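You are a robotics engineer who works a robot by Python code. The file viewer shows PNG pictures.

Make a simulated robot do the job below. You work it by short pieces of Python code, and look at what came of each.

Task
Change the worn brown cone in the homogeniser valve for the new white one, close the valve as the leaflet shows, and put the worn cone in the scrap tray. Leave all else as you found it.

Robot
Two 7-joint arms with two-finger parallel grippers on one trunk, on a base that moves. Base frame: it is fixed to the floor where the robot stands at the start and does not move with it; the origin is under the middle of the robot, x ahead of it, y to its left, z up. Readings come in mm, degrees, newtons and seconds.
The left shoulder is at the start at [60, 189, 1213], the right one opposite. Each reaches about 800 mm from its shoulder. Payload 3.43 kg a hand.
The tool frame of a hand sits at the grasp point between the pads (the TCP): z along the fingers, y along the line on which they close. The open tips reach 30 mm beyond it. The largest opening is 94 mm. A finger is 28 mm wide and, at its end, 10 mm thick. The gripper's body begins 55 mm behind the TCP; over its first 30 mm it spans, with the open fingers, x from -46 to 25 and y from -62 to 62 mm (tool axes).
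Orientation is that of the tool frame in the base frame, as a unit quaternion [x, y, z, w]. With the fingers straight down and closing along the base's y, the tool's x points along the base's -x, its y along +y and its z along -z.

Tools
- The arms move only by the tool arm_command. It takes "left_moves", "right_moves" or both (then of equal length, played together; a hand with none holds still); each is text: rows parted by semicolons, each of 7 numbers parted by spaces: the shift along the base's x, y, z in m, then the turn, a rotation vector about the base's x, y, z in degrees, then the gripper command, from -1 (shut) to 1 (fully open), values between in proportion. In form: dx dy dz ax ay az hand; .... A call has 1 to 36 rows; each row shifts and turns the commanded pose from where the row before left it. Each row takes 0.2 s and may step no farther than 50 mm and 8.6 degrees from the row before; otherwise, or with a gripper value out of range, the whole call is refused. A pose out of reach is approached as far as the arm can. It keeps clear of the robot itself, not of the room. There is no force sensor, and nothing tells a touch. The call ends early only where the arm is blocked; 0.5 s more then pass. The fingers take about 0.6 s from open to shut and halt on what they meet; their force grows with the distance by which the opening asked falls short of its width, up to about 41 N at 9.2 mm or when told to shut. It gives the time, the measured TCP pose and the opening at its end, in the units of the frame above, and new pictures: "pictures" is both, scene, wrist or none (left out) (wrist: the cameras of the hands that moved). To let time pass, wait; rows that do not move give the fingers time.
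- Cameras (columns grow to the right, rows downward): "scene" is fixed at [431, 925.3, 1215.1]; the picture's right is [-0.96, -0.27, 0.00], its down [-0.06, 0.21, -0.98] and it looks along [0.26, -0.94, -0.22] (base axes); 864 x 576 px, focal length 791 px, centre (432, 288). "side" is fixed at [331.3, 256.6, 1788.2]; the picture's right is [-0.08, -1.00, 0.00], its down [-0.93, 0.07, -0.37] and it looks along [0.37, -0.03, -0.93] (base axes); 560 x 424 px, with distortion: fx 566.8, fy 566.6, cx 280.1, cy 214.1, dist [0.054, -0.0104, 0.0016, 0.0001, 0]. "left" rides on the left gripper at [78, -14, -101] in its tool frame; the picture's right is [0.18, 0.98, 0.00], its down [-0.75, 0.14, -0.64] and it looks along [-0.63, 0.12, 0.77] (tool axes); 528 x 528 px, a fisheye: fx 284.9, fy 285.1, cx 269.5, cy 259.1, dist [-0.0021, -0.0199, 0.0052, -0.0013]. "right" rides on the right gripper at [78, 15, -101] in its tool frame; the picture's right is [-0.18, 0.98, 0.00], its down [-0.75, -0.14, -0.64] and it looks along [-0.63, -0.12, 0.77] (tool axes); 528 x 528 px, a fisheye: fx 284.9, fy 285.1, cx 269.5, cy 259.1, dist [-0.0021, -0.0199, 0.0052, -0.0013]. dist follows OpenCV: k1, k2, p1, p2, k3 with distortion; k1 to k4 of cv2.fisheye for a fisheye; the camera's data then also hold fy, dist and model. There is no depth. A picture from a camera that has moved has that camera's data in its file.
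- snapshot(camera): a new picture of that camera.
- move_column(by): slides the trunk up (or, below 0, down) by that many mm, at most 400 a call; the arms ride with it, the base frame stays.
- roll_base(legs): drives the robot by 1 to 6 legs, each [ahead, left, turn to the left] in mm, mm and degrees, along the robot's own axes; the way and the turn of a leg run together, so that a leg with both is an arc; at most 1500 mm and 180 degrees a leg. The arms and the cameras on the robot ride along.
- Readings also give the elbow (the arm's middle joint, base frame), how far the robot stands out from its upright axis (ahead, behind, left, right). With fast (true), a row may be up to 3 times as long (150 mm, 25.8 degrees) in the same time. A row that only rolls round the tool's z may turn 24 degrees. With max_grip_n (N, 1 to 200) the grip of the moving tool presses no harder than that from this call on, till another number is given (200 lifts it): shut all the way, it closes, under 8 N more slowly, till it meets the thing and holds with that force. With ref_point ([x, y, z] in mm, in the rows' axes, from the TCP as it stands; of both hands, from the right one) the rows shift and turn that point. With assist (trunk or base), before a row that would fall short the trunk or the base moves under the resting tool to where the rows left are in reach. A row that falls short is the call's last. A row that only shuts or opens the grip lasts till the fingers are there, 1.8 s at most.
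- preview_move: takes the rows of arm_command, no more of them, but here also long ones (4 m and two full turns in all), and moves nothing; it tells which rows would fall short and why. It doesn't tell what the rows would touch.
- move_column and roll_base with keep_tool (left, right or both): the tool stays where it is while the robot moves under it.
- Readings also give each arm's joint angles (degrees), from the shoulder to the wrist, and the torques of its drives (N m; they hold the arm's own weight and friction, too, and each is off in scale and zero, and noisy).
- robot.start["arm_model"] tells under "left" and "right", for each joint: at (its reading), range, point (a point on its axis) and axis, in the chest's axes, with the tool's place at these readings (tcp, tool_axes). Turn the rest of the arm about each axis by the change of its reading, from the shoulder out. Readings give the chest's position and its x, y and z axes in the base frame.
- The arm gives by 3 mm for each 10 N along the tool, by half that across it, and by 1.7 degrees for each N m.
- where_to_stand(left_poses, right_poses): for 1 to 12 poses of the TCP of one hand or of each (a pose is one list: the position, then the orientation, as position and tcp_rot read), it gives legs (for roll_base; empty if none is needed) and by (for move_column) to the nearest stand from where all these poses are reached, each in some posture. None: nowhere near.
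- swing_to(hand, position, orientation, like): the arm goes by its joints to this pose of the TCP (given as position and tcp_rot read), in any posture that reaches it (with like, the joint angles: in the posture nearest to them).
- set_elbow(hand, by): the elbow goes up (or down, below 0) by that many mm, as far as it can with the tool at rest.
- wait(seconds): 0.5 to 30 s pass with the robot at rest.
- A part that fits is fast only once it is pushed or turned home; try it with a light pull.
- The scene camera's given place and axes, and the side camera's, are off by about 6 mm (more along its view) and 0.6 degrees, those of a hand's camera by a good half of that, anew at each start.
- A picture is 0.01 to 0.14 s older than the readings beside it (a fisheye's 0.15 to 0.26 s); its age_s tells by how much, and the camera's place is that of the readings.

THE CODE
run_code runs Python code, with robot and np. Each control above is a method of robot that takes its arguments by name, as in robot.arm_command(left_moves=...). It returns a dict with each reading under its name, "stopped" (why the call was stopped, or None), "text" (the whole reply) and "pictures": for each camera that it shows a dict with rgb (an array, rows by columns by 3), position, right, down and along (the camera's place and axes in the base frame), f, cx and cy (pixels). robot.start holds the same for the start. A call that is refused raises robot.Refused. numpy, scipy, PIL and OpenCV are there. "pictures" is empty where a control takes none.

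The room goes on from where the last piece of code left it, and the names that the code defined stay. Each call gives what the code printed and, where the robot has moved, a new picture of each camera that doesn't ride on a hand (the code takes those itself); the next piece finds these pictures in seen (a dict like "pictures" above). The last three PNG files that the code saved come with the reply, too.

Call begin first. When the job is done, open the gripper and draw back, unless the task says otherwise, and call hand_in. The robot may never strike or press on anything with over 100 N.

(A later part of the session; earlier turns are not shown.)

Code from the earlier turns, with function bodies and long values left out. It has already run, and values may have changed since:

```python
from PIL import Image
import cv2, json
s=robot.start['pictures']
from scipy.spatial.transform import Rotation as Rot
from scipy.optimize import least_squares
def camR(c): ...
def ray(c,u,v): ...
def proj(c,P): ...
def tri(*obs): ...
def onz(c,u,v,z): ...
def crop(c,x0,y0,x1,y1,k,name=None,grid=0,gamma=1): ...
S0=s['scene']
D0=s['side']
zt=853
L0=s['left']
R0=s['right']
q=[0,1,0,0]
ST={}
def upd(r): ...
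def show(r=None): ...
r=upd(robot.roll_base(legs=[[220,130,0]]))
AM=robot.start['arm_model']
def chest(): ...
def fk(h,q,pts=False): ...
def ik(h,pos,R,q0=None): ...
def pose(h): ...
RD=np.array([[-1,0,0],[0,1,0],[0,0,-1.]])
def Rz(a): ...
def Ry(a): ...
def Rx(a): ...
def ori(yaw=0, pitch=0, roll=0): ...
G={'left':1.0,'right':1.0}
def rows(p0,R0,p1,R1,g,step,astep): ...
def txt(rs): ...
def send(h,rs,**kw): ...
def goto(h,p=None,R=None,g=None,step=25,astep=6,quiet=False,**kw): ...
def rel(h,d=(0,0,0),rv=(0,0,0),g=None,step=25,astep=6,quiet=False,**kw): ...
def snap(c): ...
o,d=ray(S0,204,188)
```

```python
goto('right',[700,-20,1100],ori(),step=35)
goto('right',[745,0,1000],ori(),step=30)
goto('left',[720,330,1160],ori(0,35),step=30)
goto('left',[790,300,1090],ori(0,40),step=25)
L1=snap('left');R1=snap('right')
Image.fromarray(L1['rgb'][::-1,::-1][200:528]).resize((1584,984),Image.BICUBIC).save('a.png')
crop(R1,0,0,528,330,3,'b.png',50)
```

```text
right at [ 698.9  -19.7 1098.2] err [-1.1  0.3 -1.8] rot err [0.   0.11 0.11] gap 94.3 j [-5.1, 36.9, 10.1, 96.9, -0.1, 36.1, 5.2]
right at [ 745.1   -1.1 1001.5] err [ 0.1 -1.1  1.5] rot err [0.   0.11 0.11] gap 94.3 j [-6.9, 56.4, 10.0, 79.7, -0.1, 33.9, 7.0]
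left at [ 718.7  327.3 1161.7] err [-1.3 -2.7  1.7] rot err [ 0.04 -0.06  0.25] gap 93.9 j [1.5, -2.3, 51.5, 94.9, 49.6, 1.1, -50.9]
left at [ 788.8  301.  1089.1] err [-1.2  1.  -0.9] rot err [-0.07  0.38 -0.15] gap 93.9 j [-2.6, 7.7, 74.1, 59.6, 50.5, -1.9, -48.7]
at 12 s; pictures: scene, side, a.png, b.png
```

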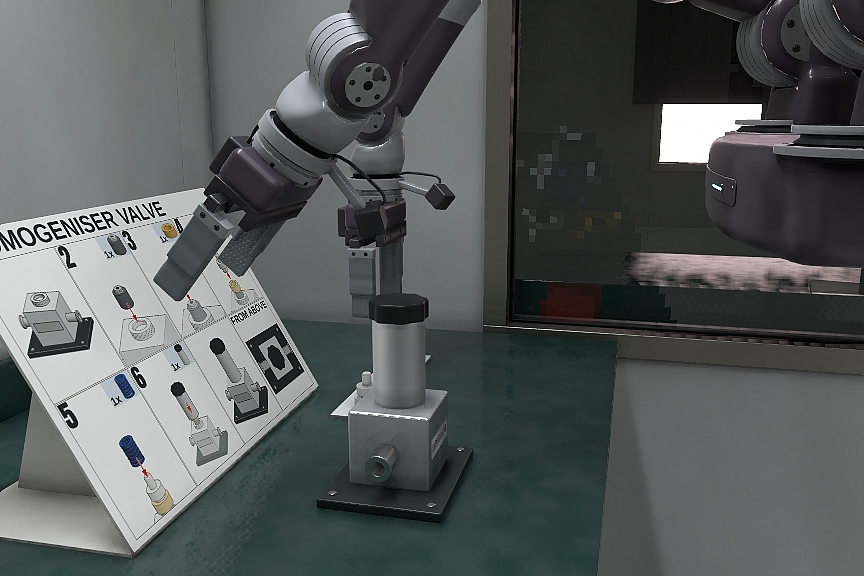

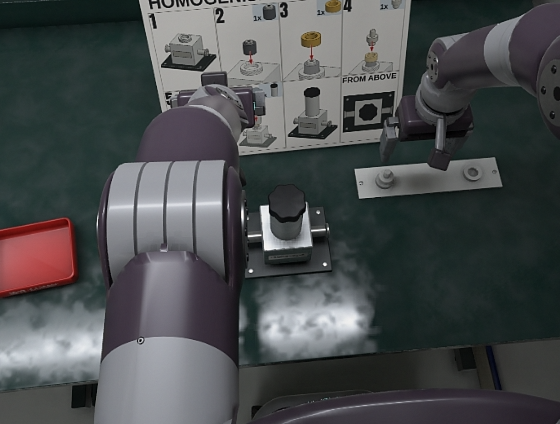

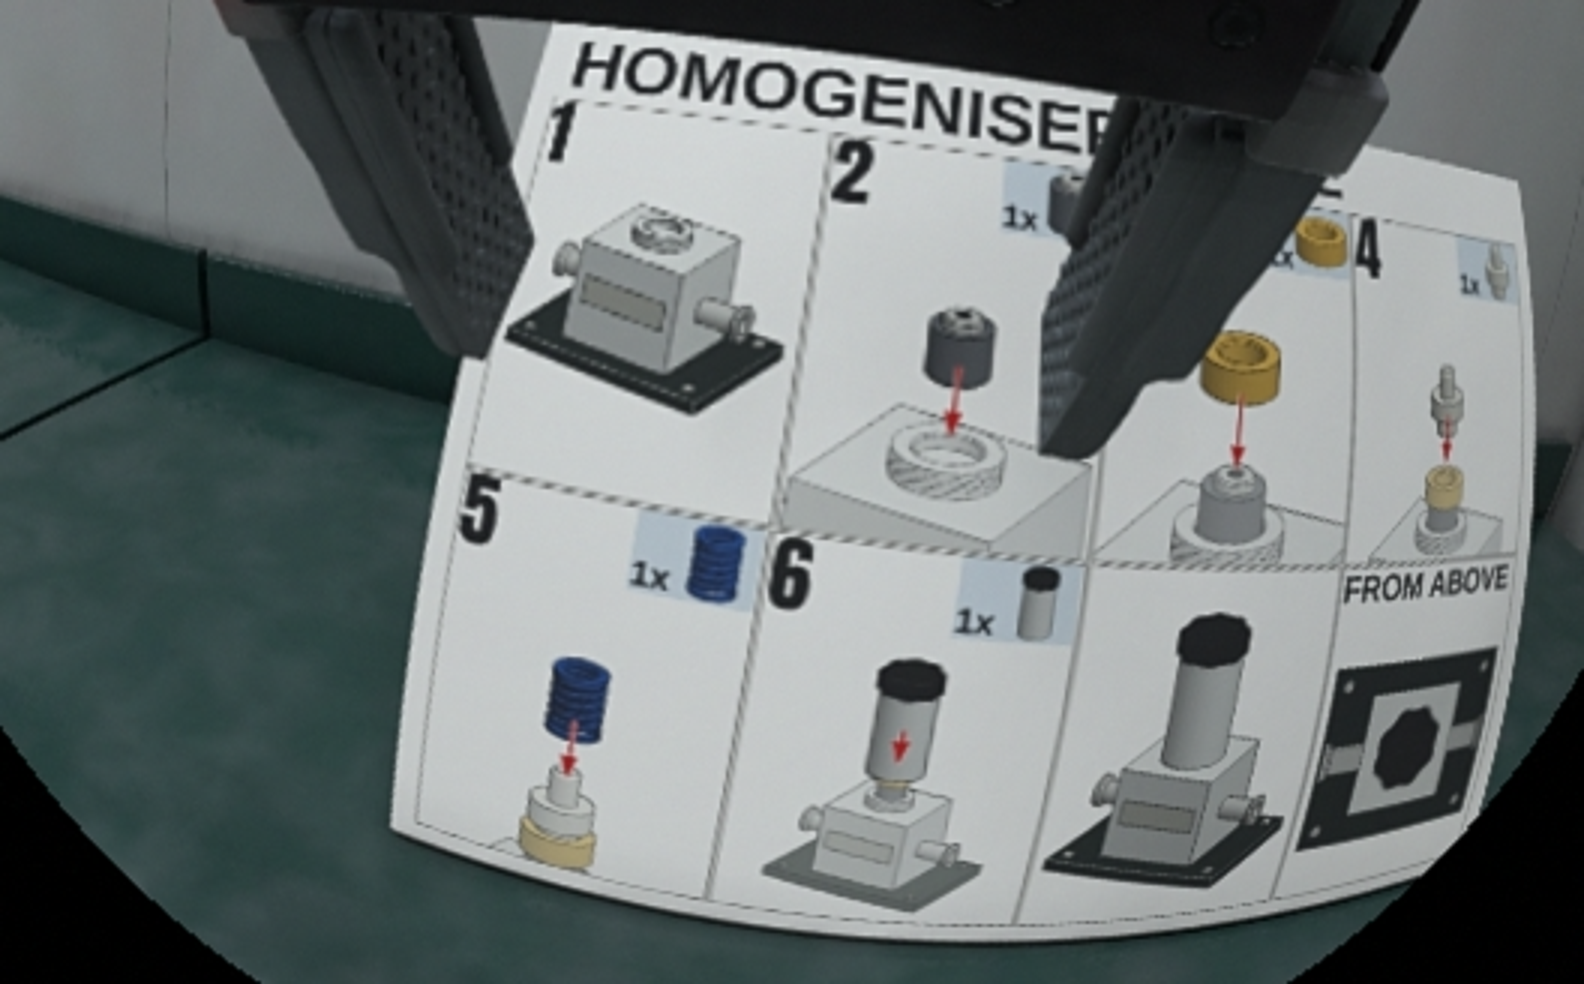

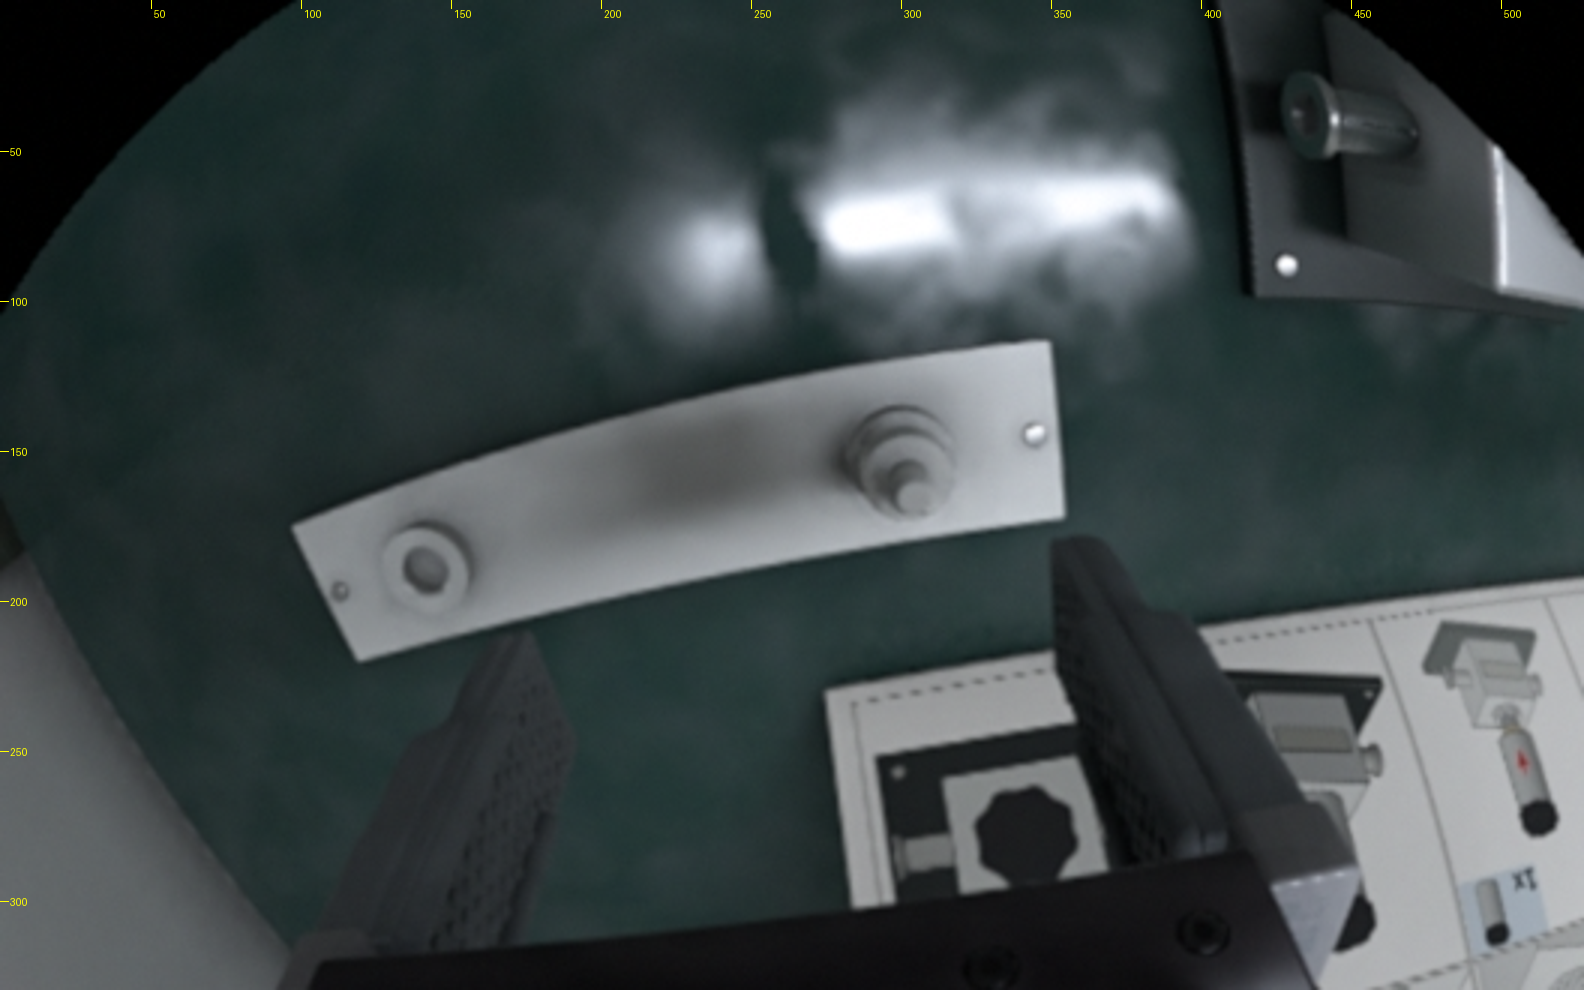

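```python
V=[('right',R1,pose('right')),('left',L1,pose('left'))]
def view(h):
    c=snap(h); V.append((h,c,pose(h))); return c
goto('left',[700,360,1130],ori(),step=30); view('left')
goto('right',[720,-10,1000],ori(60),astep=8); view('right')
goto('right',[740,-20,1010],ori(120),astep=8); view('right')
goto('right',[700,-30,1020],ori(0),astep=8); 
goto('right',[720,-60,1000],ori(-70),astep=8); view('right')
goto('right',[720,-10,960],ori(0,20),astep=8); view('right')
ims=[v[1]['rgb'][:330] for v in V[2:]]
ims.append(ims[0]*0)
Image.fromarray(np.vstack([np.hstack(ims[:3]),np.hstack(ims[3:])])).save('a.png')
```

```text
left at [ 699.7  359.9 1131.5] err [-0.3 -0.1  1.5] rot err [-0.11 -0.23 -0.34] gap 93.9 j [5.5, 29.3, 22.0, 89.2, 0.2, 39.1, -6.1]
right at [ 719.2   -9.6 1001. ] err [-0.8  0.4  1. ] rot err [ 0.41 -0.03  0.  ] gap 94.3 j [-6.0, 51.9, 19.0, 81.1, 0.7, 27.8, -54.4]
right at [ 741.6  -21.1 1010.9] err [ 1.6 -1.1  0.9] rot err [ 0.1  -0.06 -0.1 ] gap 94.3 j [-4.6, 53.7, 17.2, 76.7, 0.3, 32.3, -115.5]
right at [ 697.8  -31.4 1020.2] err [-2.2 -1.4  0.2] rot err [-0.11  0.11 -0.34] gap 94.3 j [-3.8, 44.8, 22.8, 86.5, -0.7, 26.0, 5.0]
right at [ 719.5  -58.5 1000.3] err [-0.5  1.5  0.3] rot err [ 0.2   0.28 -0.05] gap 94.3 j [0.2, 50.7, 21.6, 79.7, 0.4, 28.2, 69.5]
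right at [722.4 -10.1 961.2] err [ 2.4 -0.1  1.2] rot err [ 0.03 -0.39  0.47] gap 94.3 j [-7.2, 33.3, 61.1, 63.8, -54.1, 2.8, 60.5]
at 27 s; pictures: scene, side, a.png
```

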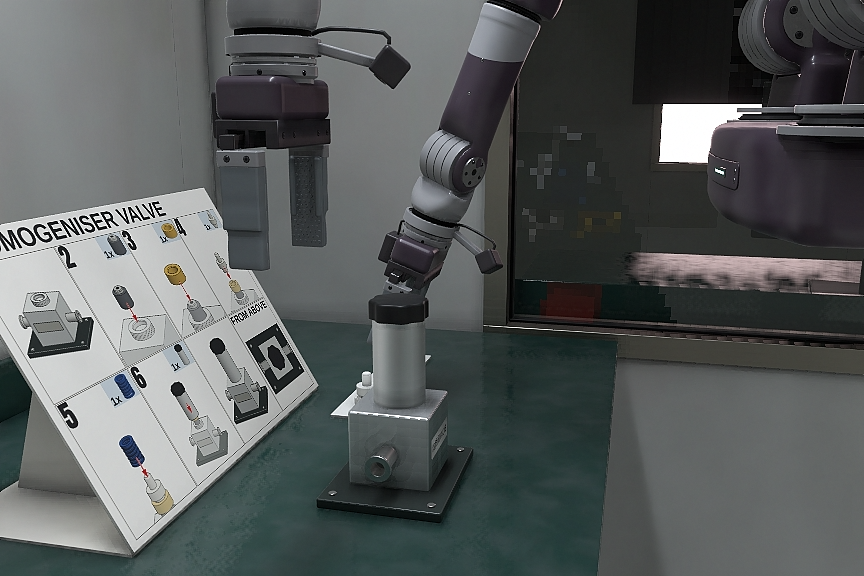

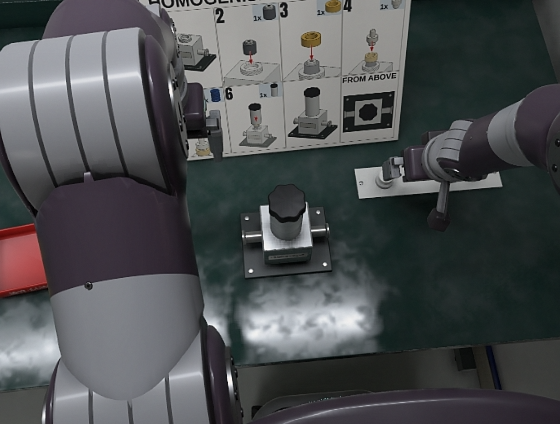

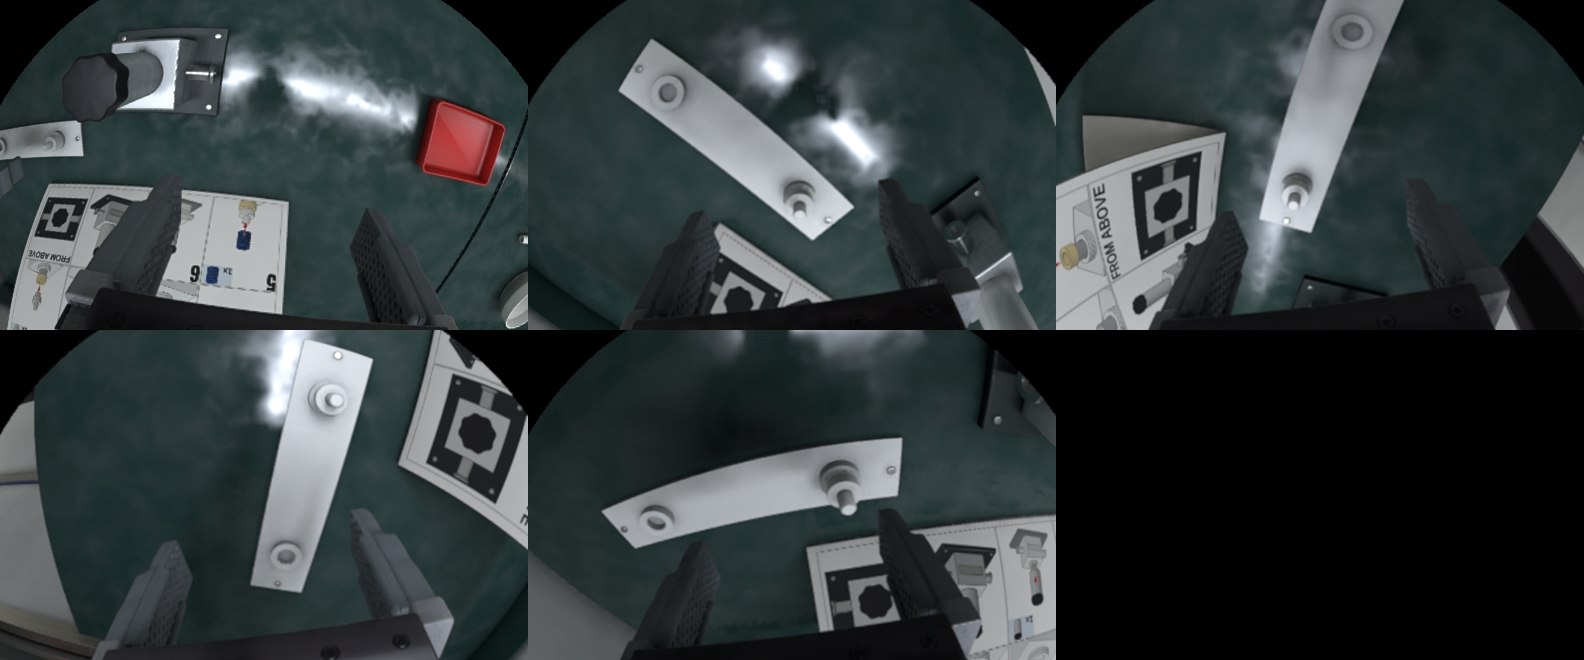

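```python
n0=len(V)
goto('right',[690,-10,1020],ori(0),astep=8)
goto('right',[640,70,1040],ori(80),astep=8); view('right')
goto('right',[630,90,980],ori(80,20),astep=8); view('right')
goto('right',[620,-60,1040],ori(20),astep=8)
goto('left',[680,310,1110],ori(-70),astep=8); view('left')
goto('left',[670,230,1110],ori(0),astep=8); view('left')
goto('left',[700,220,1110],ori(70),astep=8); view('left')
goto('left',[690,270,1110],ori(-130),astep=8); view('left')
ims=[v[1]['rgb'][:330] for v in V[n0:]]
Image.fromarray(np.vstack([np.hstack(ims[:3]),np.hstack(ims[3:])])).save('a.png')
```

```text
right at [ 690.8   -8.4 1017.7] err [ 0.8  1.6 -2.3] rot err [ 0.23  0.23 -0.23] gap 94.3 j [-6.8, 59.1, -10.1, 108.4, 0.7, 22.7, 6.4]
right at [ 638.6   68.8 1040.4] err [-1.4 -1.2  0.4] rot err [ 0.07 -0.09  0.18] gap 94.3 j [-19.5, 49.6, -6.4, 116.5, -0.2, 20.0, -60.4]
right at [629.3  91.5 979.9] err [-0.7  1.5 -0.1] rot err [-0.28  0.08 -0.13] gap 94.3 j [-13.4, 45.6, 20.7, 104.8, 88.4, 18.1, -153.4]
right at [ 620.9  -61.6 1040.4] err [ 0.9 -1.6  0.4] rot err [ 0.29 -0.3   0.15] gap 94.3 j [0.7, 49.4, -12.0, 129.3, 1.2, 12.7, -21.8]
left at [ 680.5  309.2 1110. ] err [ 0.5 -0.8  0. ] rot err [ 0.09 -0.07  0.36] gap 93.9 j [-1.3, 24.2, 27.3, 91.2, -0.1, 37.1, -68.4]
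left at [ 670.4  231.5 1110.3] err [0.4 1.5 0.3] rot err [-0.11  0.    0.11] gap 93.9 j [-12.5, 23.9, 27.5, 91.4, 0.1, 37.0, 12.3]
left at [ 701.7  218.6 1109.5] err [ 1.7 -1.4 -0.5] rot err [ 0.13 -0.19  0.21] gap 93.9 j [-13.2, 30.0, 24.6, 83.7, -0.1, 41.7, 83.4]
left at [ 694.   249.9 1109.3] err [  4.  -20.1  -0.7] rot err [ -0.37   0.23 -66.21] gap 93.9 j [-9.3, 33.2, 16.1, 93.4, 0.5, 37.4, 172.6]
at 46 s; pictures: scene, side, a.png
```

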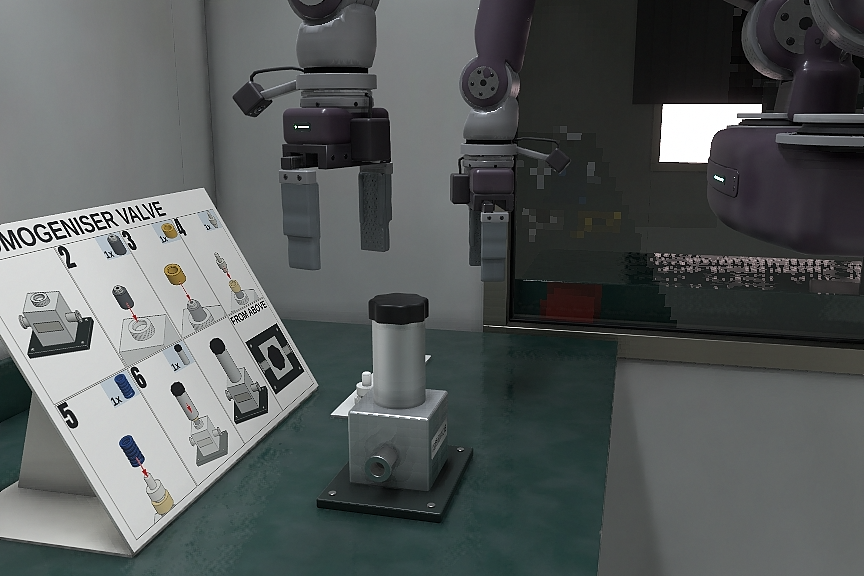

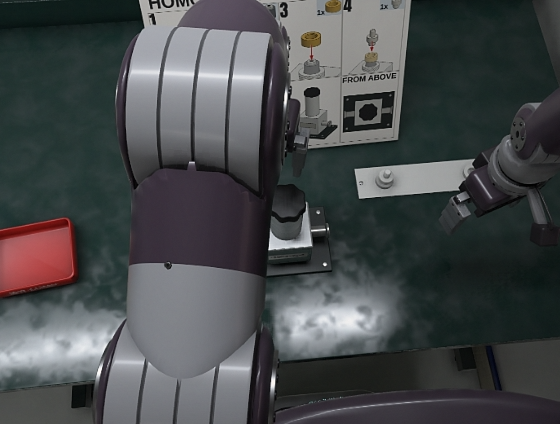

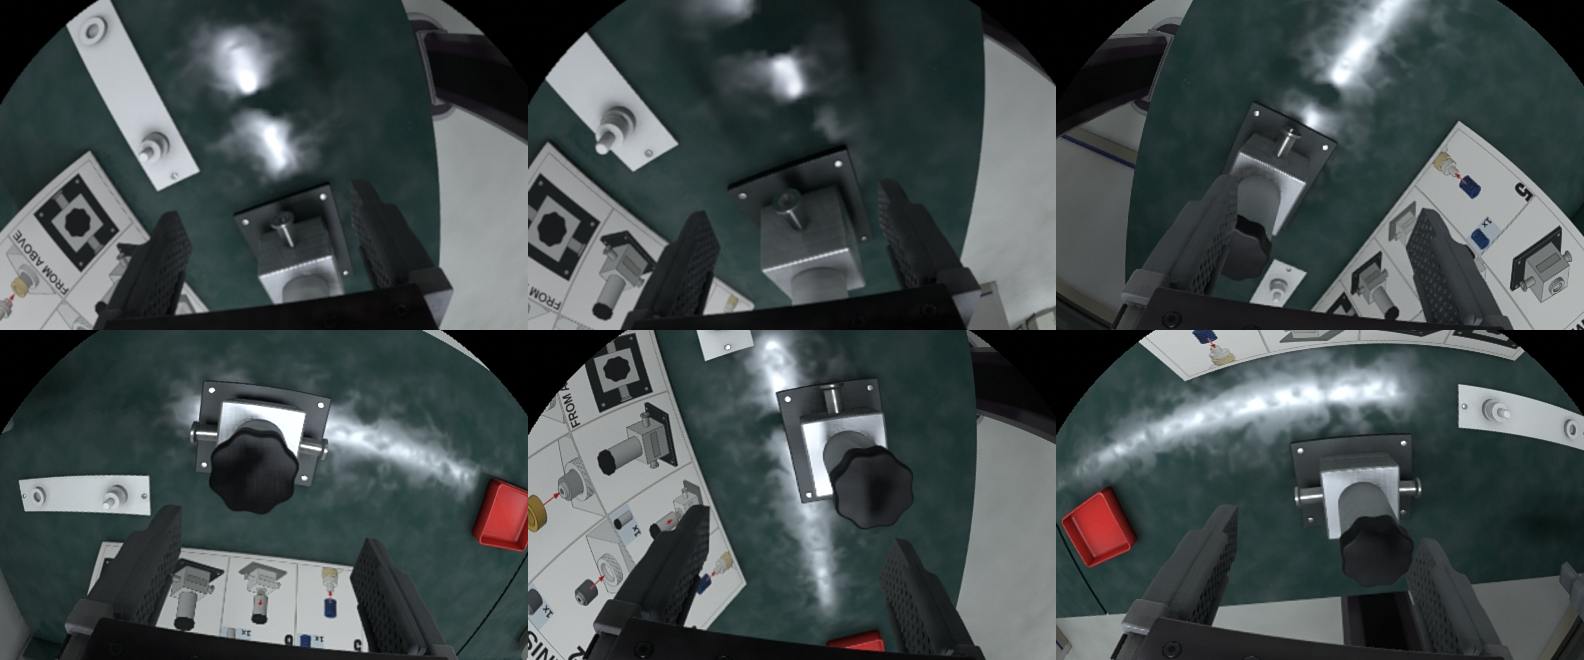

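```python
def send(h,rs,**kw):
    for i in range(0,len(rs),36):
        r=upd(robot.arm_command(**{h+'_moves':txt(rs[i:i+36])},**kw))
        extra=[l for l in r['text'].split('\n') if l.split(':')[0] not in ST and not l.startswith('at ')]
        if r['stopped'] or extra: print('NOTE',r['stopped'],extra); break
    return r
r=goto('left',[660,330,1120],ori(40),astep=8); print(r['text'])
# first guesses from a few picks
iv=lambda i:V[i][1]
print(len(V),[v[0] for v in V])
LM={}
LM['sA']=tri((iv(0),349.5,113),(iv(3),853-528,206),(iv(5),302,339-330),(iv(6),902-528,438-330))
LM['sB']=tri((iv(0),354.5,172),(iv(3),812-528,240),(iv(5),373,359-330),(iv(6),898-528,495-330))
LM['sC']=tri((iv(0),119,220),(iv(3),619-528,91),(iv(5),302,592-330),(iv(6),636-528,548-330))
LM['sD']=tri((iv(0),96.5,174.5),(iv(3),652-528,38),(iv(5),251,584-330),(iv(6),601-528,510-330))
LM['lR']=tri((iv(0),274.5,229.5),(iv(3),720-528,224),(iv(5),398,465-330),(iv(6),807-528,547-330))
LM['FL']=tri((iv(10),321,405-330),(iv(9),1257-1056,113),(iv(2),218,36))
LM['BL']=tri((iv(10),304.5,478-330),(iv(9),1325-1056,147),(iv(2),208.5,107),(iv(11),809-528,495-330),(iv(12),1300-1056,451-330))
LM['FR']=tri((iv(10),212,390-330),(iv(11),871-528,388-330),(iv(7),323,193),(iv(8),838-528,164))
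LM['BR']=tri((iv(10),204,464.5-330),(iv(11),787.5-528,399-330),(iv(7),245,223),(iv(12),1403-1056,443-330))
for k,v in LM.items(): print(k,v)
```

```text
left at [ 660.   331.9 1120. ] err [0.  1.9 0. ] rot err [-0.3   0.5  -0.01] gap 93.9 j [2.0, 24.3, 19.3, 101.5, 0.4, 35.1, 37.7]
t: 49.9
left_position: [660.0, 331.9, 1120.0]
left_tcp_rot: [-0.342, 0.94, -0.001, -0.005]
left_finger_gap: 93.9
left_joint angles: [2.0, 24.3, 19.3, 101.5, 0.4, 35.1, 37.7]
left_joint torques: [-0.45, -8.57, -8.91, -3.74, -0.15, 0.08, 0.03]
left_elbow: [473.3, 327.6, 1528.2]
right_position: [620.8, -62.8, 1039.9]
right_tcp_rot: [-0.174, 0.985, 0.001, 0.004]
right_finger_gap: 94.3
right_joint angles: [0.7, 49.4, -11.6, 129.0, 1.0, 12.6, -21.7]
right_joint torques: [-0.98, -12.68, -6.22, -1.49, -0.16, 0.18, 0.18]
right_elbow: [522.6, -63.0, 1504.9]
left joints allow a turn about the tool's z of: [210.0, -130.0]
trunk travel left (down, up): [-865.0, 125.0]
robot x, y, heading: [213.2, 130.5, -0.1]
stands out: [496.0, 255.0, 266.0, 266.0]
chest position: [219.2, 129.8, 1293.3]
chest axes: [[1.0, 0.0015, -0.0018], [-0.0015, 1.0, -0.0001], [0.0018, 0.0001, 1.0]]
13 ['right', 'left', 'left', 'right', 'right', 'right', 'right', 'right', 'right', 'left', 'left', 'left', 'left']
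sA (array([721.7,  71.6, 855. ]), [1.7, 4.4, 2.3, 1.5])
sB (array([777.8,  72.1, 858.8]), [1.2, 4.6, 4.9, 0.9])
sC (array([ 778.4, -168.3,  869. ]), [0.9, 9.2, 4.9, 4.8])
sD (array([ 724.7, -173.9,  863.4]), [1.3, 9.8, 5.9, 3.2])
lR (array([823.5, -11.4, 868.1]), [0.5, 4.1, 4.5, 3.8])
FL (array([598. , 278.3, 848.6]), [1.6, 2.7, 2.2])
BL (array([696.4, 279.9, 851. ]), [1.1, 3.1, 2.1, 2.1, 0.3])
FR (array([604. , 147.5, 866. ]), [5.2, 2.9, 2.6, 4.3])
BR (array([699.5, 151.5, 861.1]), [2.8, 3.4, 2.6, 1.8])
at 50 s; pictures: scene, side
```

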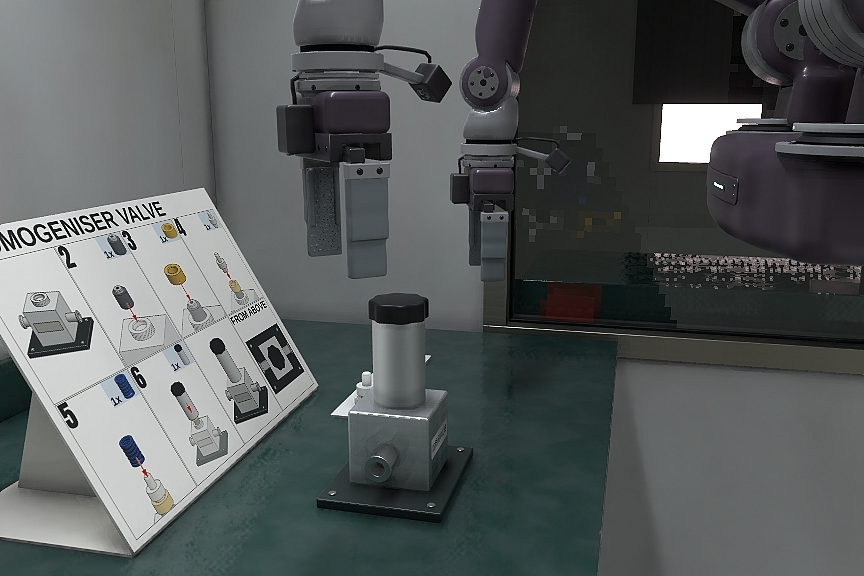

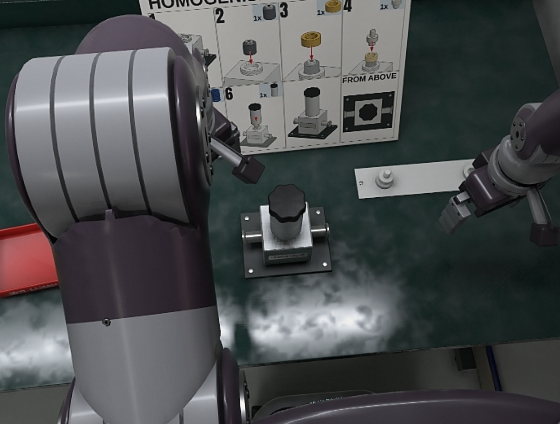

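```python
OB=[]
def add(n,*l):
    for i,u,v in l: OB.append([n,i,float(u),float(v)])
add('sA',(0,349.5,113),(3,853-528,206),(5,302,9),(6,902-528,108),(4,1311-1056,233),(7,200,171),(8,678-528,144),(10,149,145),(12,1459-1056,55),(2,81,121))
add('sB',(0,354.5,172),(3,812-528,240),(5,373,29),(6,898-528,165),(4,1259-1056,219),(7,158,191),(8,633-528,171),(10,151,185),(12,1458-1056,98),(2,83,155))
add('sC',(0,119,220),(3,619-528,91),(5,302,262),(6,636-528,218),(10,26,181))
add('sD',(0,96.5,174.5),(3,652-528,38),(5,251,254),(6,601-528,180),(10,19,150))
add('lR',(0,274.5,229.5),(3,720-528,224),(5,398,135),(6,807-528,217),(4,1226-1056,133),(7,90,150),(8,547-528,141),(10,102,212),(2,48,184))
add('lL',(2,288,202),(9,1459-1056,121),(11,746-528,254),(12,1185-1056,50),(1,527-390/3,527-200-828/3))
add('FL',(10,321,75),(9,1257-1056,113),(2,218,36),(7,346,272),(8,864-528,238),(12,1310-1056,190))
add('BL',(10,304.5,148),(9,1325-1056,147),(2,208.5,107),(11,809-528,165),(12,1300-1056,121))
add('FR',(10,212,60),(11,871-528,58),(7,323,193),(8,838-528,164),(2,124,38))
add('BR',(10,204,134.5),(11,787.5-528,69),(7,245,223),(12,1403-1056,113),(0,428.5,88),(6,997-528,90),(3,976-528,194))
def gray(c): return cv2.cvtColor(c['rgb'],cv2.COLOR_RGB2GRAY).astype(np.float32)
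def refine(c,n,u,v):
    g=gray(c)
    if n[0] in 'sl':
        p=cv2.cornerSubPix(g,np.array([[[u,v]]],np.float32),(5,5),(-1,-1),(3,40,0.01))[0,0]; return float(p[0]),float(p[1])
    for it in range(3):
        x0,y0=int(round(u)),int(round(v)); w=g[max(y0-5,0):y0+6,x0-5:x0+6]; m=np.clip(w-(np.median(w)*0.7+w.max()*0.3),0,None); m=np.minimum(m,m.max()*0.5)
        yy,xx=np.mgrid[max(y0-5,0):y0+6,x0-5:x0+6]; u,v=(m*xx).sum()/m.sum(),(m*yy).sum()/m.sum()
    return float(u),float(v)
for o in OB: o[2],o[3]=refine(V[o[1]][1],o[0],o[2],o[3])
def adj(c,x):
    # x: rotvec (deg) and shift (mm), in the camera's own axes
    R=camR(c); d=dict(c); R2=Rot.from_rotvec(x[:3],degrees=True).as_matrix()@R
    d['right'],d['down'],d['along']=R2; d['position']=np.array(c['position'])+R.T@np.array(x[3:6]); return d
def bundle(OB,V,sp=0.8,sr=0.2,verbose=True,lm0=None):
    names=sorted({o[0] for o in OB}); vs=sorted({o[1] for o in OB})
    X0=np.array([tri(*[(V[o[1]][1],o[2],o[3]) for o in OB if o[0]==n])[0] for n in names])
    hs=['left','right','scene','side']
    def unpack(x): return dict(zip(hs,x[:24].reshape(4,6))),dict(zip(names,x[24:24+3*len(names)].reshape(-1,3))),dict(zip(vs,x[24+3*len(names):].reshape(-1,6)))
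    def f(x,det=False):
        M,P,W=unpack(x); res=[]; dd=[]
        for i in vs:
            c=adj(V[i][1],M[V[i][0]]+W[i]); oo=[o for o in OB if o[1]==i]
            e=proj(c,[P[o[0]] for o in oo])-np.array([o[2:4] for o in oo]); res.append(e.ravel()/0.5)
            dd.append((i,V[i][0],W[i].round(1),{o[0]:tuple(x) for o,x in zip(oo,e.round(1).tolist())}))
            k=1 if V[i][0] in('left','right') else 100
            res.append(k*W[i]/np.array([sr]*3+[sp]*3))
        for h in hs: res.append(M[h]/(np.array([.35]*3+[3]*3) if h in('left','right') else np.array([.6]*3+[6,6,10])))
        return dd if det else np.concatenate(res)
    r=least_squares(f,np.r_[np.zeros(24),X0.ravel(),np.zeros(6*len(vs))],loss='soft_l1',f_scale=2)
    M,P,W=unpack(r.x)
    if verbose:
        for d in f(r.x,True): print(*d)
        for h in hs: print(h,M[h].round(2))
        for n in names: print(n,P[n].round(1))
    return M,P,W
M,P,W=bundle(OB,V)
```

```text
0 right [ 0.   0.  -0.  -0.2 -0.3  1. ] {'sA': (-0.1, 0.3), 'sB': (-0.1, 0.3), 'sC': (0.0, -0.3), 'sD': (0.2, -0.1), 'lR': (0.2, 0.0), 'BR': (-0.3, -0.2)}
1 left [-0.1  0.1  0.1 -0.3 -0.3 -0.1] {'lL': (-0.1, -0.1)}
2 left [-0.  -0.1  0.1  0.   0.1 -0.1] {'sA': (0.2, -1.9), 'sB': (-0.0, 0.6), 'lR': (0.2, 0.4), 'lL': (0.0, -0.1), 'FL': (0.1, 0.0), 'BL': (-0.0, 0.1), 'FR': (-0.5, -0.0)}
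3 right [ 0.4  1.5 -3.6 -0.4  0.5  1.1] {'sA': (-0.3, -0.4), 'sB': (0.3, -0.4), 'sC': (-0.0, 0.1), 'sD': (0.3, -0.4), 'lR': (0.3, 0.4), 'BR': (-65.1, 46.9)}
4 right [-0.1 -0.1 -0.1  0.5 -0.4  0.4] {'sA': (-0.4, -0.8), 'sB': (0.1, 0.6), 'lR': (0.5, -0.0)}
5 right [-0.  -0.7  1.8 -0.1  0.1 -1.3] {'sA': (-0.2, -0.6), 'sB': (-0.6, -0.3), 'sC': (0.2, 0.1), 'sD': (0.5, 0.3), 'lR': (0.3, 0.4)}
6 right [ 0.  -0.1  0.   0.2  0.5  0.1] {'sA': (-0.0, 0.3), 'sB': (-0.1, 0.2), 'sC': (-0.1, 0.1), 'sD': (0.0, 0.1), 'lR': (0.1, -0.4), 'BR': (0.2, -0.2)}
7 right [ 0.   0.   0.  -0.2 -0.  -0.2] {'sA': (-0.2, 0.1), 'sB': (-0.0, -0.1), 'lR': (0.0, -0.1), 'FL': (0.2, 0.2), 'FR': (-0.2, -0.3), 'BR': (0.2, 0.1)}
8 right [-0.3  0.1  0.   0.2 -0.2 -2.5] {'sA': (0.0, 0.2), 'sB': (-0.1, -0.2), 'lR': (-0.8, -0.2), 'FL': (0.2, -0.1), 'FR': (0.3, -0.1)}
9 left [-0.   0.2  0.1 -0.4 -0.3  0.3] {'lL': (-0.4, -0.1), 'FL': (0.1, 0.0), 'BL': (0.0, -0.0)}
10 left [-0.  -0.1 -0.4  0.5 -0.2  0.7] {'sA': (0.4, 0.5), 'sB': (-0.0, -0.2), 'sC': (-0.1, -0.2), 'sD': (-0.1, 0.1), 'lR': (-0.1, -0.4), 'FL': (-0.1, 0.1), 'BL': (-0.1, -0.0), 'FR': (0.2, 0.3), 'BR': (0.0, -0.3)}
11 left [ 0.3  0.3 -1.   0.3  0.5  0.1] {'lL': (-1.0, 0.1), 'BL': (-0.1, -0.1), 'FR': (0.1, 0.5), 'BR': (0.7, -0.1)}
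12 left [-0.  -0.2  0.2 -0.1  0.5 -0.7] {'sA': (0.2, 41.3), 'sB': (0.0, -45.2), 'lL': (-0.4, 0.2), 'FL': (0.2, -0.1), 'BL': (-0.1, 0.2), 'BR': (0.2, -0.3)}
left [ 0.09  0.29 -0.31 -0.03  2.68  2.41]
right [ 0.13 -0.08 -0.12  1.85  2.17 -7.88]
scene [ 0.  0.  0.  0. -0.  0.]
side [ 0. -0.  0. -0. -0. -0.]
BL [696.6 280.  864. ]
BR [698.1 154.2 863.2]
FL [601.3 279.3 862.8]
FR [603.4 153.  861.4]
lL [819.1 408.5 860.2]
lR [834.1 -10.2 857.9]
sA [722.7  77.2 855. ]
sB [781.7  77.7 856.3]
sC [ 783.4 -179.3  859. ]
sD [ 724.5 -180.3  858.8]
at 50 s; pictures: none, as the robot has not moved
```

```python
def look(h,w=0.6):
    upd(robot.wait(seconds=w)); c=snap(h); c['pose']=pose(h) if h in G else None; c['name']=h; return c
V=[]
def view(h):
    c=look(h); V.append((h,c,c['pose'])); return c
def go2(h,p,y,pi=0):
    goto(h,p,ori(y,pi),astep=8,step=35,quiet=True); view(h)
go2('left',[700,220,1110],70)
go2('left',[700,260,1110],140)
go2('left',[670,230,1110],0)
go2('left',[680,310,1110],-70)
go2('left',[720,370,1020],-60)
go2('left',[680,400,960],-50,20)
go2('left',[700,400,1100],0)
go2('right',[640,70,1040],80)
go2('right',[630,90,980],80,20)
go2('right',[740,-20,1010],120)
go2('right',[720,-10,1000],60)
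go2('right',[745,20,960],0)
go2('right',[720,-60,1000],-70)
go2('right',[720,-10,960],0,20)
go2('right',[700,-20,1050],0)
show()
ims=[v[1]['rgb'][:330] for v in V]+[V[0][1]['rgb'][:330]*0]
Image.fromarray(np.vstack([np.hstack(ims[i:i+4]) for i in range(0,16,4)])).save('a.png')
```

```text
left [701.8, 400.2, 1098.3] [0.0, 1.0, 0.002, 0.001] gap 93.9 j [10.8, 41.2, 4.1, 98.6, -0.2, 35.8, -10.7] tq [-0.01, -9.7, -8.94, -4.19, -0.09, 0.05, 0.06]
right [699.6, -19.8, 1051.2] [0.002, 1.0, 0.002, 0.003] gap 94.3 j [-5.1, 34.1, 29.5, 84.1, 0.4, 31.9, 5.0] tq [-1.05, -13.35, -8.89, -3.02, -0.16, 0.19, 0.18]
at 90 s; pictures: scene, side
```

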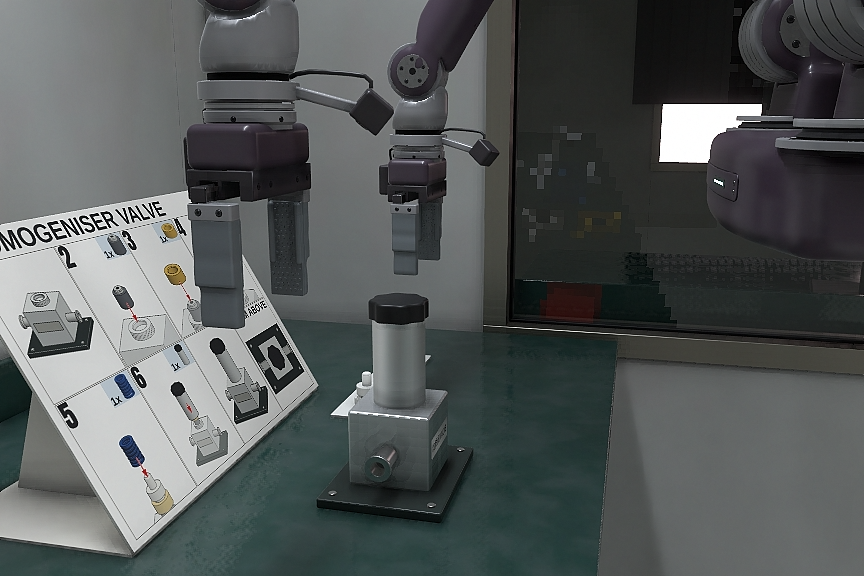

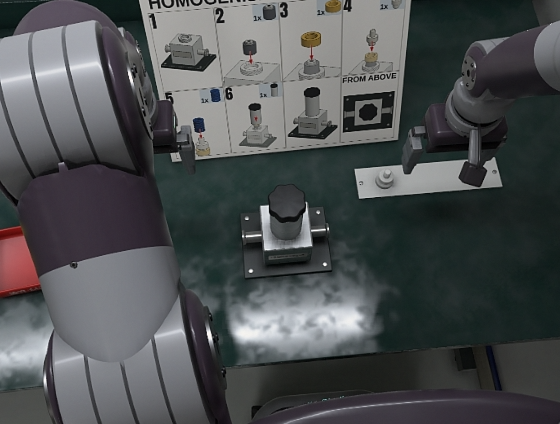

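```python
from PIL import ImageDraw
names=sorted(P)
cand=[]
sheet=Image.new('RGB',(len(names)*96+40,len(V)*72))
dr=ImageDraw.Draw(sheet)
for i,(h,c,_) in enumerate(V):
    ca=adj(c,M[h]*0.5); dr.text((2,i*72+30),str(i),fill='yellow')
    for j,n in enumerate(names):
        u,v=proj(ca,P[n])[0]
        if not(12<u<516 and 8<v<310): continue
        try: u2,v2=refine(c,n,u,v); u2,v2=refine(c,n,u2,v2)
        except Exception as e: continue
        if not np.isfinite(u2): continue
        x0,y0=int(u2)-15,int(v2)-11
        im=Image.fromarray(c['rgb']).crop((x0,y0,x0+31,y0+23)).resize((93,69),Image.BICUBIC)
        d=ImageDraw.Draw(im); X,Y=(u2-x0+.5)*3,(v2-y0+.5)*3; d.ellipse([X-1,Y-1,X+1,Y+1],fill='red'); d.text((1,1),n+' %.0f'%np.hypot(u2-u,v2-v),fill='yellow')
        sheet.paste(im,(40+96*j,72*i)); cand.append([n,i,u2,v2])
sheet.save('b.png')
```

```text
at 90 s; pictures: b.png
```

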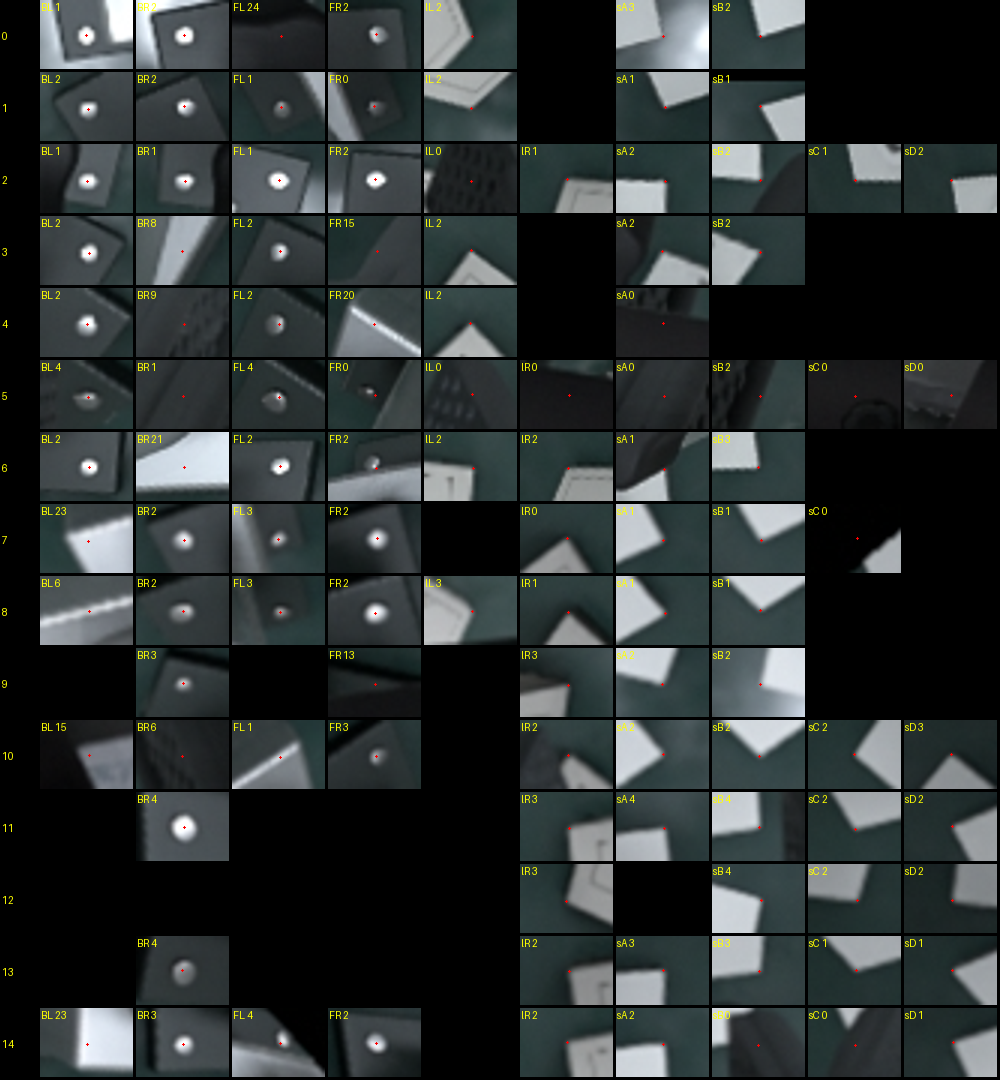

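```python
bad={0:['FL'],2:['lL','lR'],3:['BR','FR'],4:['BR','FR','sA'],5:['BR','FR','lL','lR','sA','sB','sC','sD'],6:['BR','FR','sA'],7:['BL','sC'],8:['BL'],9:['FR'],10:['BL','BR','FL'],14:['BL','FL','sB','sC']}
OB=[o for o in cand if o[0] not in bad.get(o[1],[])]
V=V[:15]+[('scene',S0,None),('side',D0,None)]
ex=[['FL',15,430.4,504.3],['BL',15,332,492.2],['FR',15,459.8,448.8],['lL',15,134,556],['lR',15,318.5,385],['sB',15,330,414.5],['sD',15,430.8,354.7],
['FL',16,250.4,270.3],['BL',16,246.2,217.8],['FR',16,324.4,263.7],['BR',16,317.6,211.6],['sA',16,358.5,198.4],['sB',16,353.7,168.4],['sC',16,494.6,156.5],['sD',16,502,186],['lR',16,398,140],['lL',16,172,162]]
for o in ex:
    if o[0] in('lL','lR') : o[2],o[3]=refine(V[o[1]][1],o[0],o[2],o[3])
OB+=ex
M,P,W=bundle(OB,V)
```

```text
0 left [ 0.  -0.   0.   0.  -0.   0.4] {'BL': (-0.0, -0.1), 'BR': (0.1, 0.2), 'FR': (-0.1, -0.0), 'lL': (0.0, -0.2), 'sA': (0.1, 0.1), 'sB': (-0.1, 0.1)}
1 left [ 0.   0.   0.1 -0.2 -0.1  0.2] {'BL': (-0.0, 0.3), 'BR': (-0.0, 0.4), 'FL': (-0.1, -0.0), 'FR': (0.2, -0.0), 'lL': (0.3, -0.3), 'sA': (-0.1, -0.1), 'sB': (-0.2, -0.3)}
2 left [-0.  -0.  -0.1  0.3 -0.1 -0.1] {'BL': (0.2, 0.1), 'BR': (0.0, -0.1), 'FL': (-0.2, -0.0), 'FR': (0.2, -0.0), 'sA': (-0.2, 0.1), 'sB': (0.0, -0.2), 'sC': (-0.1, 0.1), 'sD': (0.1, -0.1)}
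3 left [ 0.   0.  -0.   0.   0.1  0. ] {'BL': (0.1, 0.0), 'FL': (-0.1, -0.1), 'lL': (-0.0, 0.1), 'sA': (0.1, 0.0), 'sB': (0.0, -0.0)}
4 left [-0.1 -0.  -0.   0.1 -0.2 -0.1] {'BL': (0.2, 0.1), 'FL': (-0.1, -0.2), 'lL': (-0.0, -0.1)}
5 left [ 0.   0.   0.1 -0.2  0.2  0.1] {'BL': (-0.1, -0.1), 'FL': (0.1, 0.2)}
6 left [ 0.   0.1  0.  -0.1  0.2 -0.4] {'BL': (-0.1, 0.2), 'FL': (-0.2, -0.1), 'lL': (0.4, 0.2), 'lR': (-0.2, -0.2), 'sB': (-0.0, -0.0)}
7 right [ 0.   0.  -0.  -0.   0.1  0.3] {'BR': (-0.2, 0.2), 'FL': (-0.2, -0.0), 'FR': (0.0, -0.1), 'lR': (-0.1, 0.1), 'sA': (0.2, 0.0), 'sB': (0.3, -0.1)}
8 right [ 0.   0.  -0.  -0.2  0.3 -0.5] {'BR': (-0.2, 0.0), 'FL': (0.2, 0.2), 'FR': (0.0, 0.0), 'lL': (0.2, -0.0), 'lR': (-0.2, 0.0), 'sA': (-0.1, 0.2), 'sB': (0.1, -0.4)}
9 right [-0.1 -0.1  0.   0.2 -0.2 -0.3] {'BR': (0.3, 0.1), 'lR': (0.0, -0.2), 'sA': (0.1, -0.3), 'sB': (-0.3, 0.3)}
10 right [-0.  -0.1 -0.1  0.4  0.  -0.1] {'FR': (0.0, 0.1), 'lR': (0.5, 0.2), 'sA': (-0.1, 0.0), 'sB': (-0.1, -0.1), 'sC': (-0.0, -0.2), 'sD': (-0.1, -0.1)}
11 right [0.1 0.  0.  0.1 0.3 0. ] {'BR': (-0.1, 0.1), 'lR': (0.1, 0.0), 'sA': (0.0, -0.2), 'sB': (0.1, 0.1), 'sC': (-0.0, 0.1), 'sD': (-0.0, 0.0)}
12 right [-0.   0.   0.  -0.2  0.1 -0.2] {'lR': (-0.0, 0.2), 'sB': (-0.0, -0.2), 'sC': (0.0, 0.0), 'sD': (-0.0, 0.0)}
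13 right [-0.1 -0.  -0.   0.1 -0.7  0.5] {'BR': (-0.2, -0.0), 'lR': (0.2, 0.0), 'sA': (0.1, -0.0), 'sB': (-0.2, 0.0), 'sC': (0.1, -0.1), 'sD': (0.1, -0.1)}
14 right [ 0.1  0.  -0.  -0.2  0.1  0. ] {'BR': (0.1, 0.2), 'FR': (-0.1, -0.1), 'lR': (-0.0, 0.2), 'sA': (-0.1, -0.3), 'sD': (0.1, -0.1)}
15 scene [ 0. -0. -0.  0.  0.  0.] {'FL': (-0.0, 0.2), 'BL': (0.2, 0.1), 'FR': (-0.1, -0.0), 'lL': (-0.1, -0.1), 'lR': (0.2, 0.5), 'sB': (0.0, -0.4), 'sD': (-0.3, -0.2)}
16 side [ 0. -0. -0.  0. -0.  0.] {'FL': (-0.0, -0.2), 'BL': (0.1, -0.1), 'FR': (-0.2, -0.1), 'BR': (-0.0, 0.3), 'sA': (0.3, -0.2), 'sB': (0.2, 0.0), 'sC': (-0.3, -0.0), 'sD': (0.0, -0.0), 'lR': (0.2, 0.1), 'lL': (-0.3, 0.1)}
left [ 0.09 -0.09  0.01 -0.65  1.14  4.23]
right [ 0.22 -0.1  -0.08  2.92  0.21 -4.9 ]
scene [ 0.03 -0.37 -0.38  5.47  3.53  7.46]
side [ 0.2  -0.26 -0.1   3.12 -0.03  0.63]
BL [696.8 280.5 860.9]
BR [698.4 154.6 860.3]
FL [601.5 279.1 860.2]
FR [603.1 153.2 860.2]
lL [820.1 410.3 855.5]
lR [833.9  -9.3 855.7]
sA [721.5  77.5 853.7]
sB [781.4  78.7 853.3]
sC [ 785.1 -180.6  854. ]
sD [ 725.3 -181.4  853.9]
at 90 s; pictures: none, as the robot has not moved
```

```python
def cal(c,h=None,w=None):
    h=h or c['name']; return adj(c,M[h]+(0 if w is None else w))
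VC=[cal(c,h,W[i]) for i,(h,c,_) in enumerate(V)]
SC=VC[15]; DC=VC[16]
def rect(c,o,ex,ey,w,hh,k=6,grid=10,gamma=1,lab=(0,0)):
    # picture on the plane o+a*ex+b*ey, a in w=(a0,a1), b in hh=(b0,b1), b upward
    a=np.arange(w[0],w[1],1/k); b=np.arange(hh[1],hh[0],-1/k)
    A,B=np.meshgrid(a,b); Pp=np.array(o,float)+A.reshape(-1,1)*ex+B.reshape(-1,1)*ey
    uv=proj(c,Pp).reshape(len(b),len(a),2).astype(np.float32)
    im=cv2.remap(c['rgb'],uv[...,0],uv[...,1],cv2.INTER_CUBIC)
    if gamma!=1: im=(255*(im/255.)**gamma).astype(np.uint8)
    im=Image.fromarray(im); d=ImageDraw.Draw(im,'RGBA')
    if grid:
        for x in np.arange(np.ceil(w[0]/grid)*grid,w[1],grid):
            X=(x-w[0])*k; d.line([X,0,X,im.size[1]],fill=(255,255,0,110 if x==0 else 45)); d.text((X+2,2),'%g'%(x+lab[0]),fill=(255,255,0))
        for y in np.arange(np.ceil(hh[0]/grid)*grid,hh[1],grid):
            Y=(hh[1]-y)*k; d.line([0,Y,im.size[0],Y],fill=(255,255,0,110 if y==0 else 45)); d.text((2,Y+1),'%g'%(y+lab[1]),fill=(255,255,0))
    return im
def vert(c,xy,z0,z1,w=40,k=6,**kw):
    d=np.array([xy[0]-c['position'][0],xy[1]-c['position'][1],0]); d/=np.linalg.norm(d)
    ex=np.cross(d,[0,0,1]); 
    im=rect(c,[xy[0],xy[1],0],ex,np.array([0,0,1.]),(-w,w),(z0,z1),k,**kw)
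    ImageDraw.Draw(im).text((30,14),'right=(%.2f,%.2f)'%(ex[0],ex[1]),fill='cyan'); return im
def top(c,p,w=40,k=6,**kw):
    return rect(c,p,np.array([1.,0,0]),np.array([0,1.,0]),(-w,w),(-w,w),k,**kw)
def hcat(ims,name=None):
    o=Image.new('RGB',(sum(i.size[0]+4 for i in ims),max(i.size[1] for i in ims))); x=0
    for i in ims: o.paste(i,(x,0)); x+=i.size[0]+4
    if name: o.save(name)
    return o
def vcat(ims,name=None):
    o=Image.new('RGB',(max(i.size[0] for i in ims),sum(i.size[1]+4 for i in ims))); y=0
    for i in ims: o.paste(i,(0,y)); y+=i.size[1]+4
    if name: o.save(name)
    return o
VX=np.array([650.0,216.9])
hcat([vert(SC,VX,840,1050,60,5),vcat([top(VC[i],[*VX,1035],40,6,gamma=.6) for i in(0,2)]),vcat([top(VC[i],[*VX,1035],40,6,gamma=.6) for i in(1,3)])],'a.png')
CX=np.array([752.,31.])
vcat([hcat([top(VC[i],[*CX,891],25,7) for i in(8,9,11,12)]),hcat([vert(VC[i],CX,835,905,25,7) for i in(15,8,9,13)])],'b.png')
```

```text
at 90 s; pictures: a.png, b.png
```

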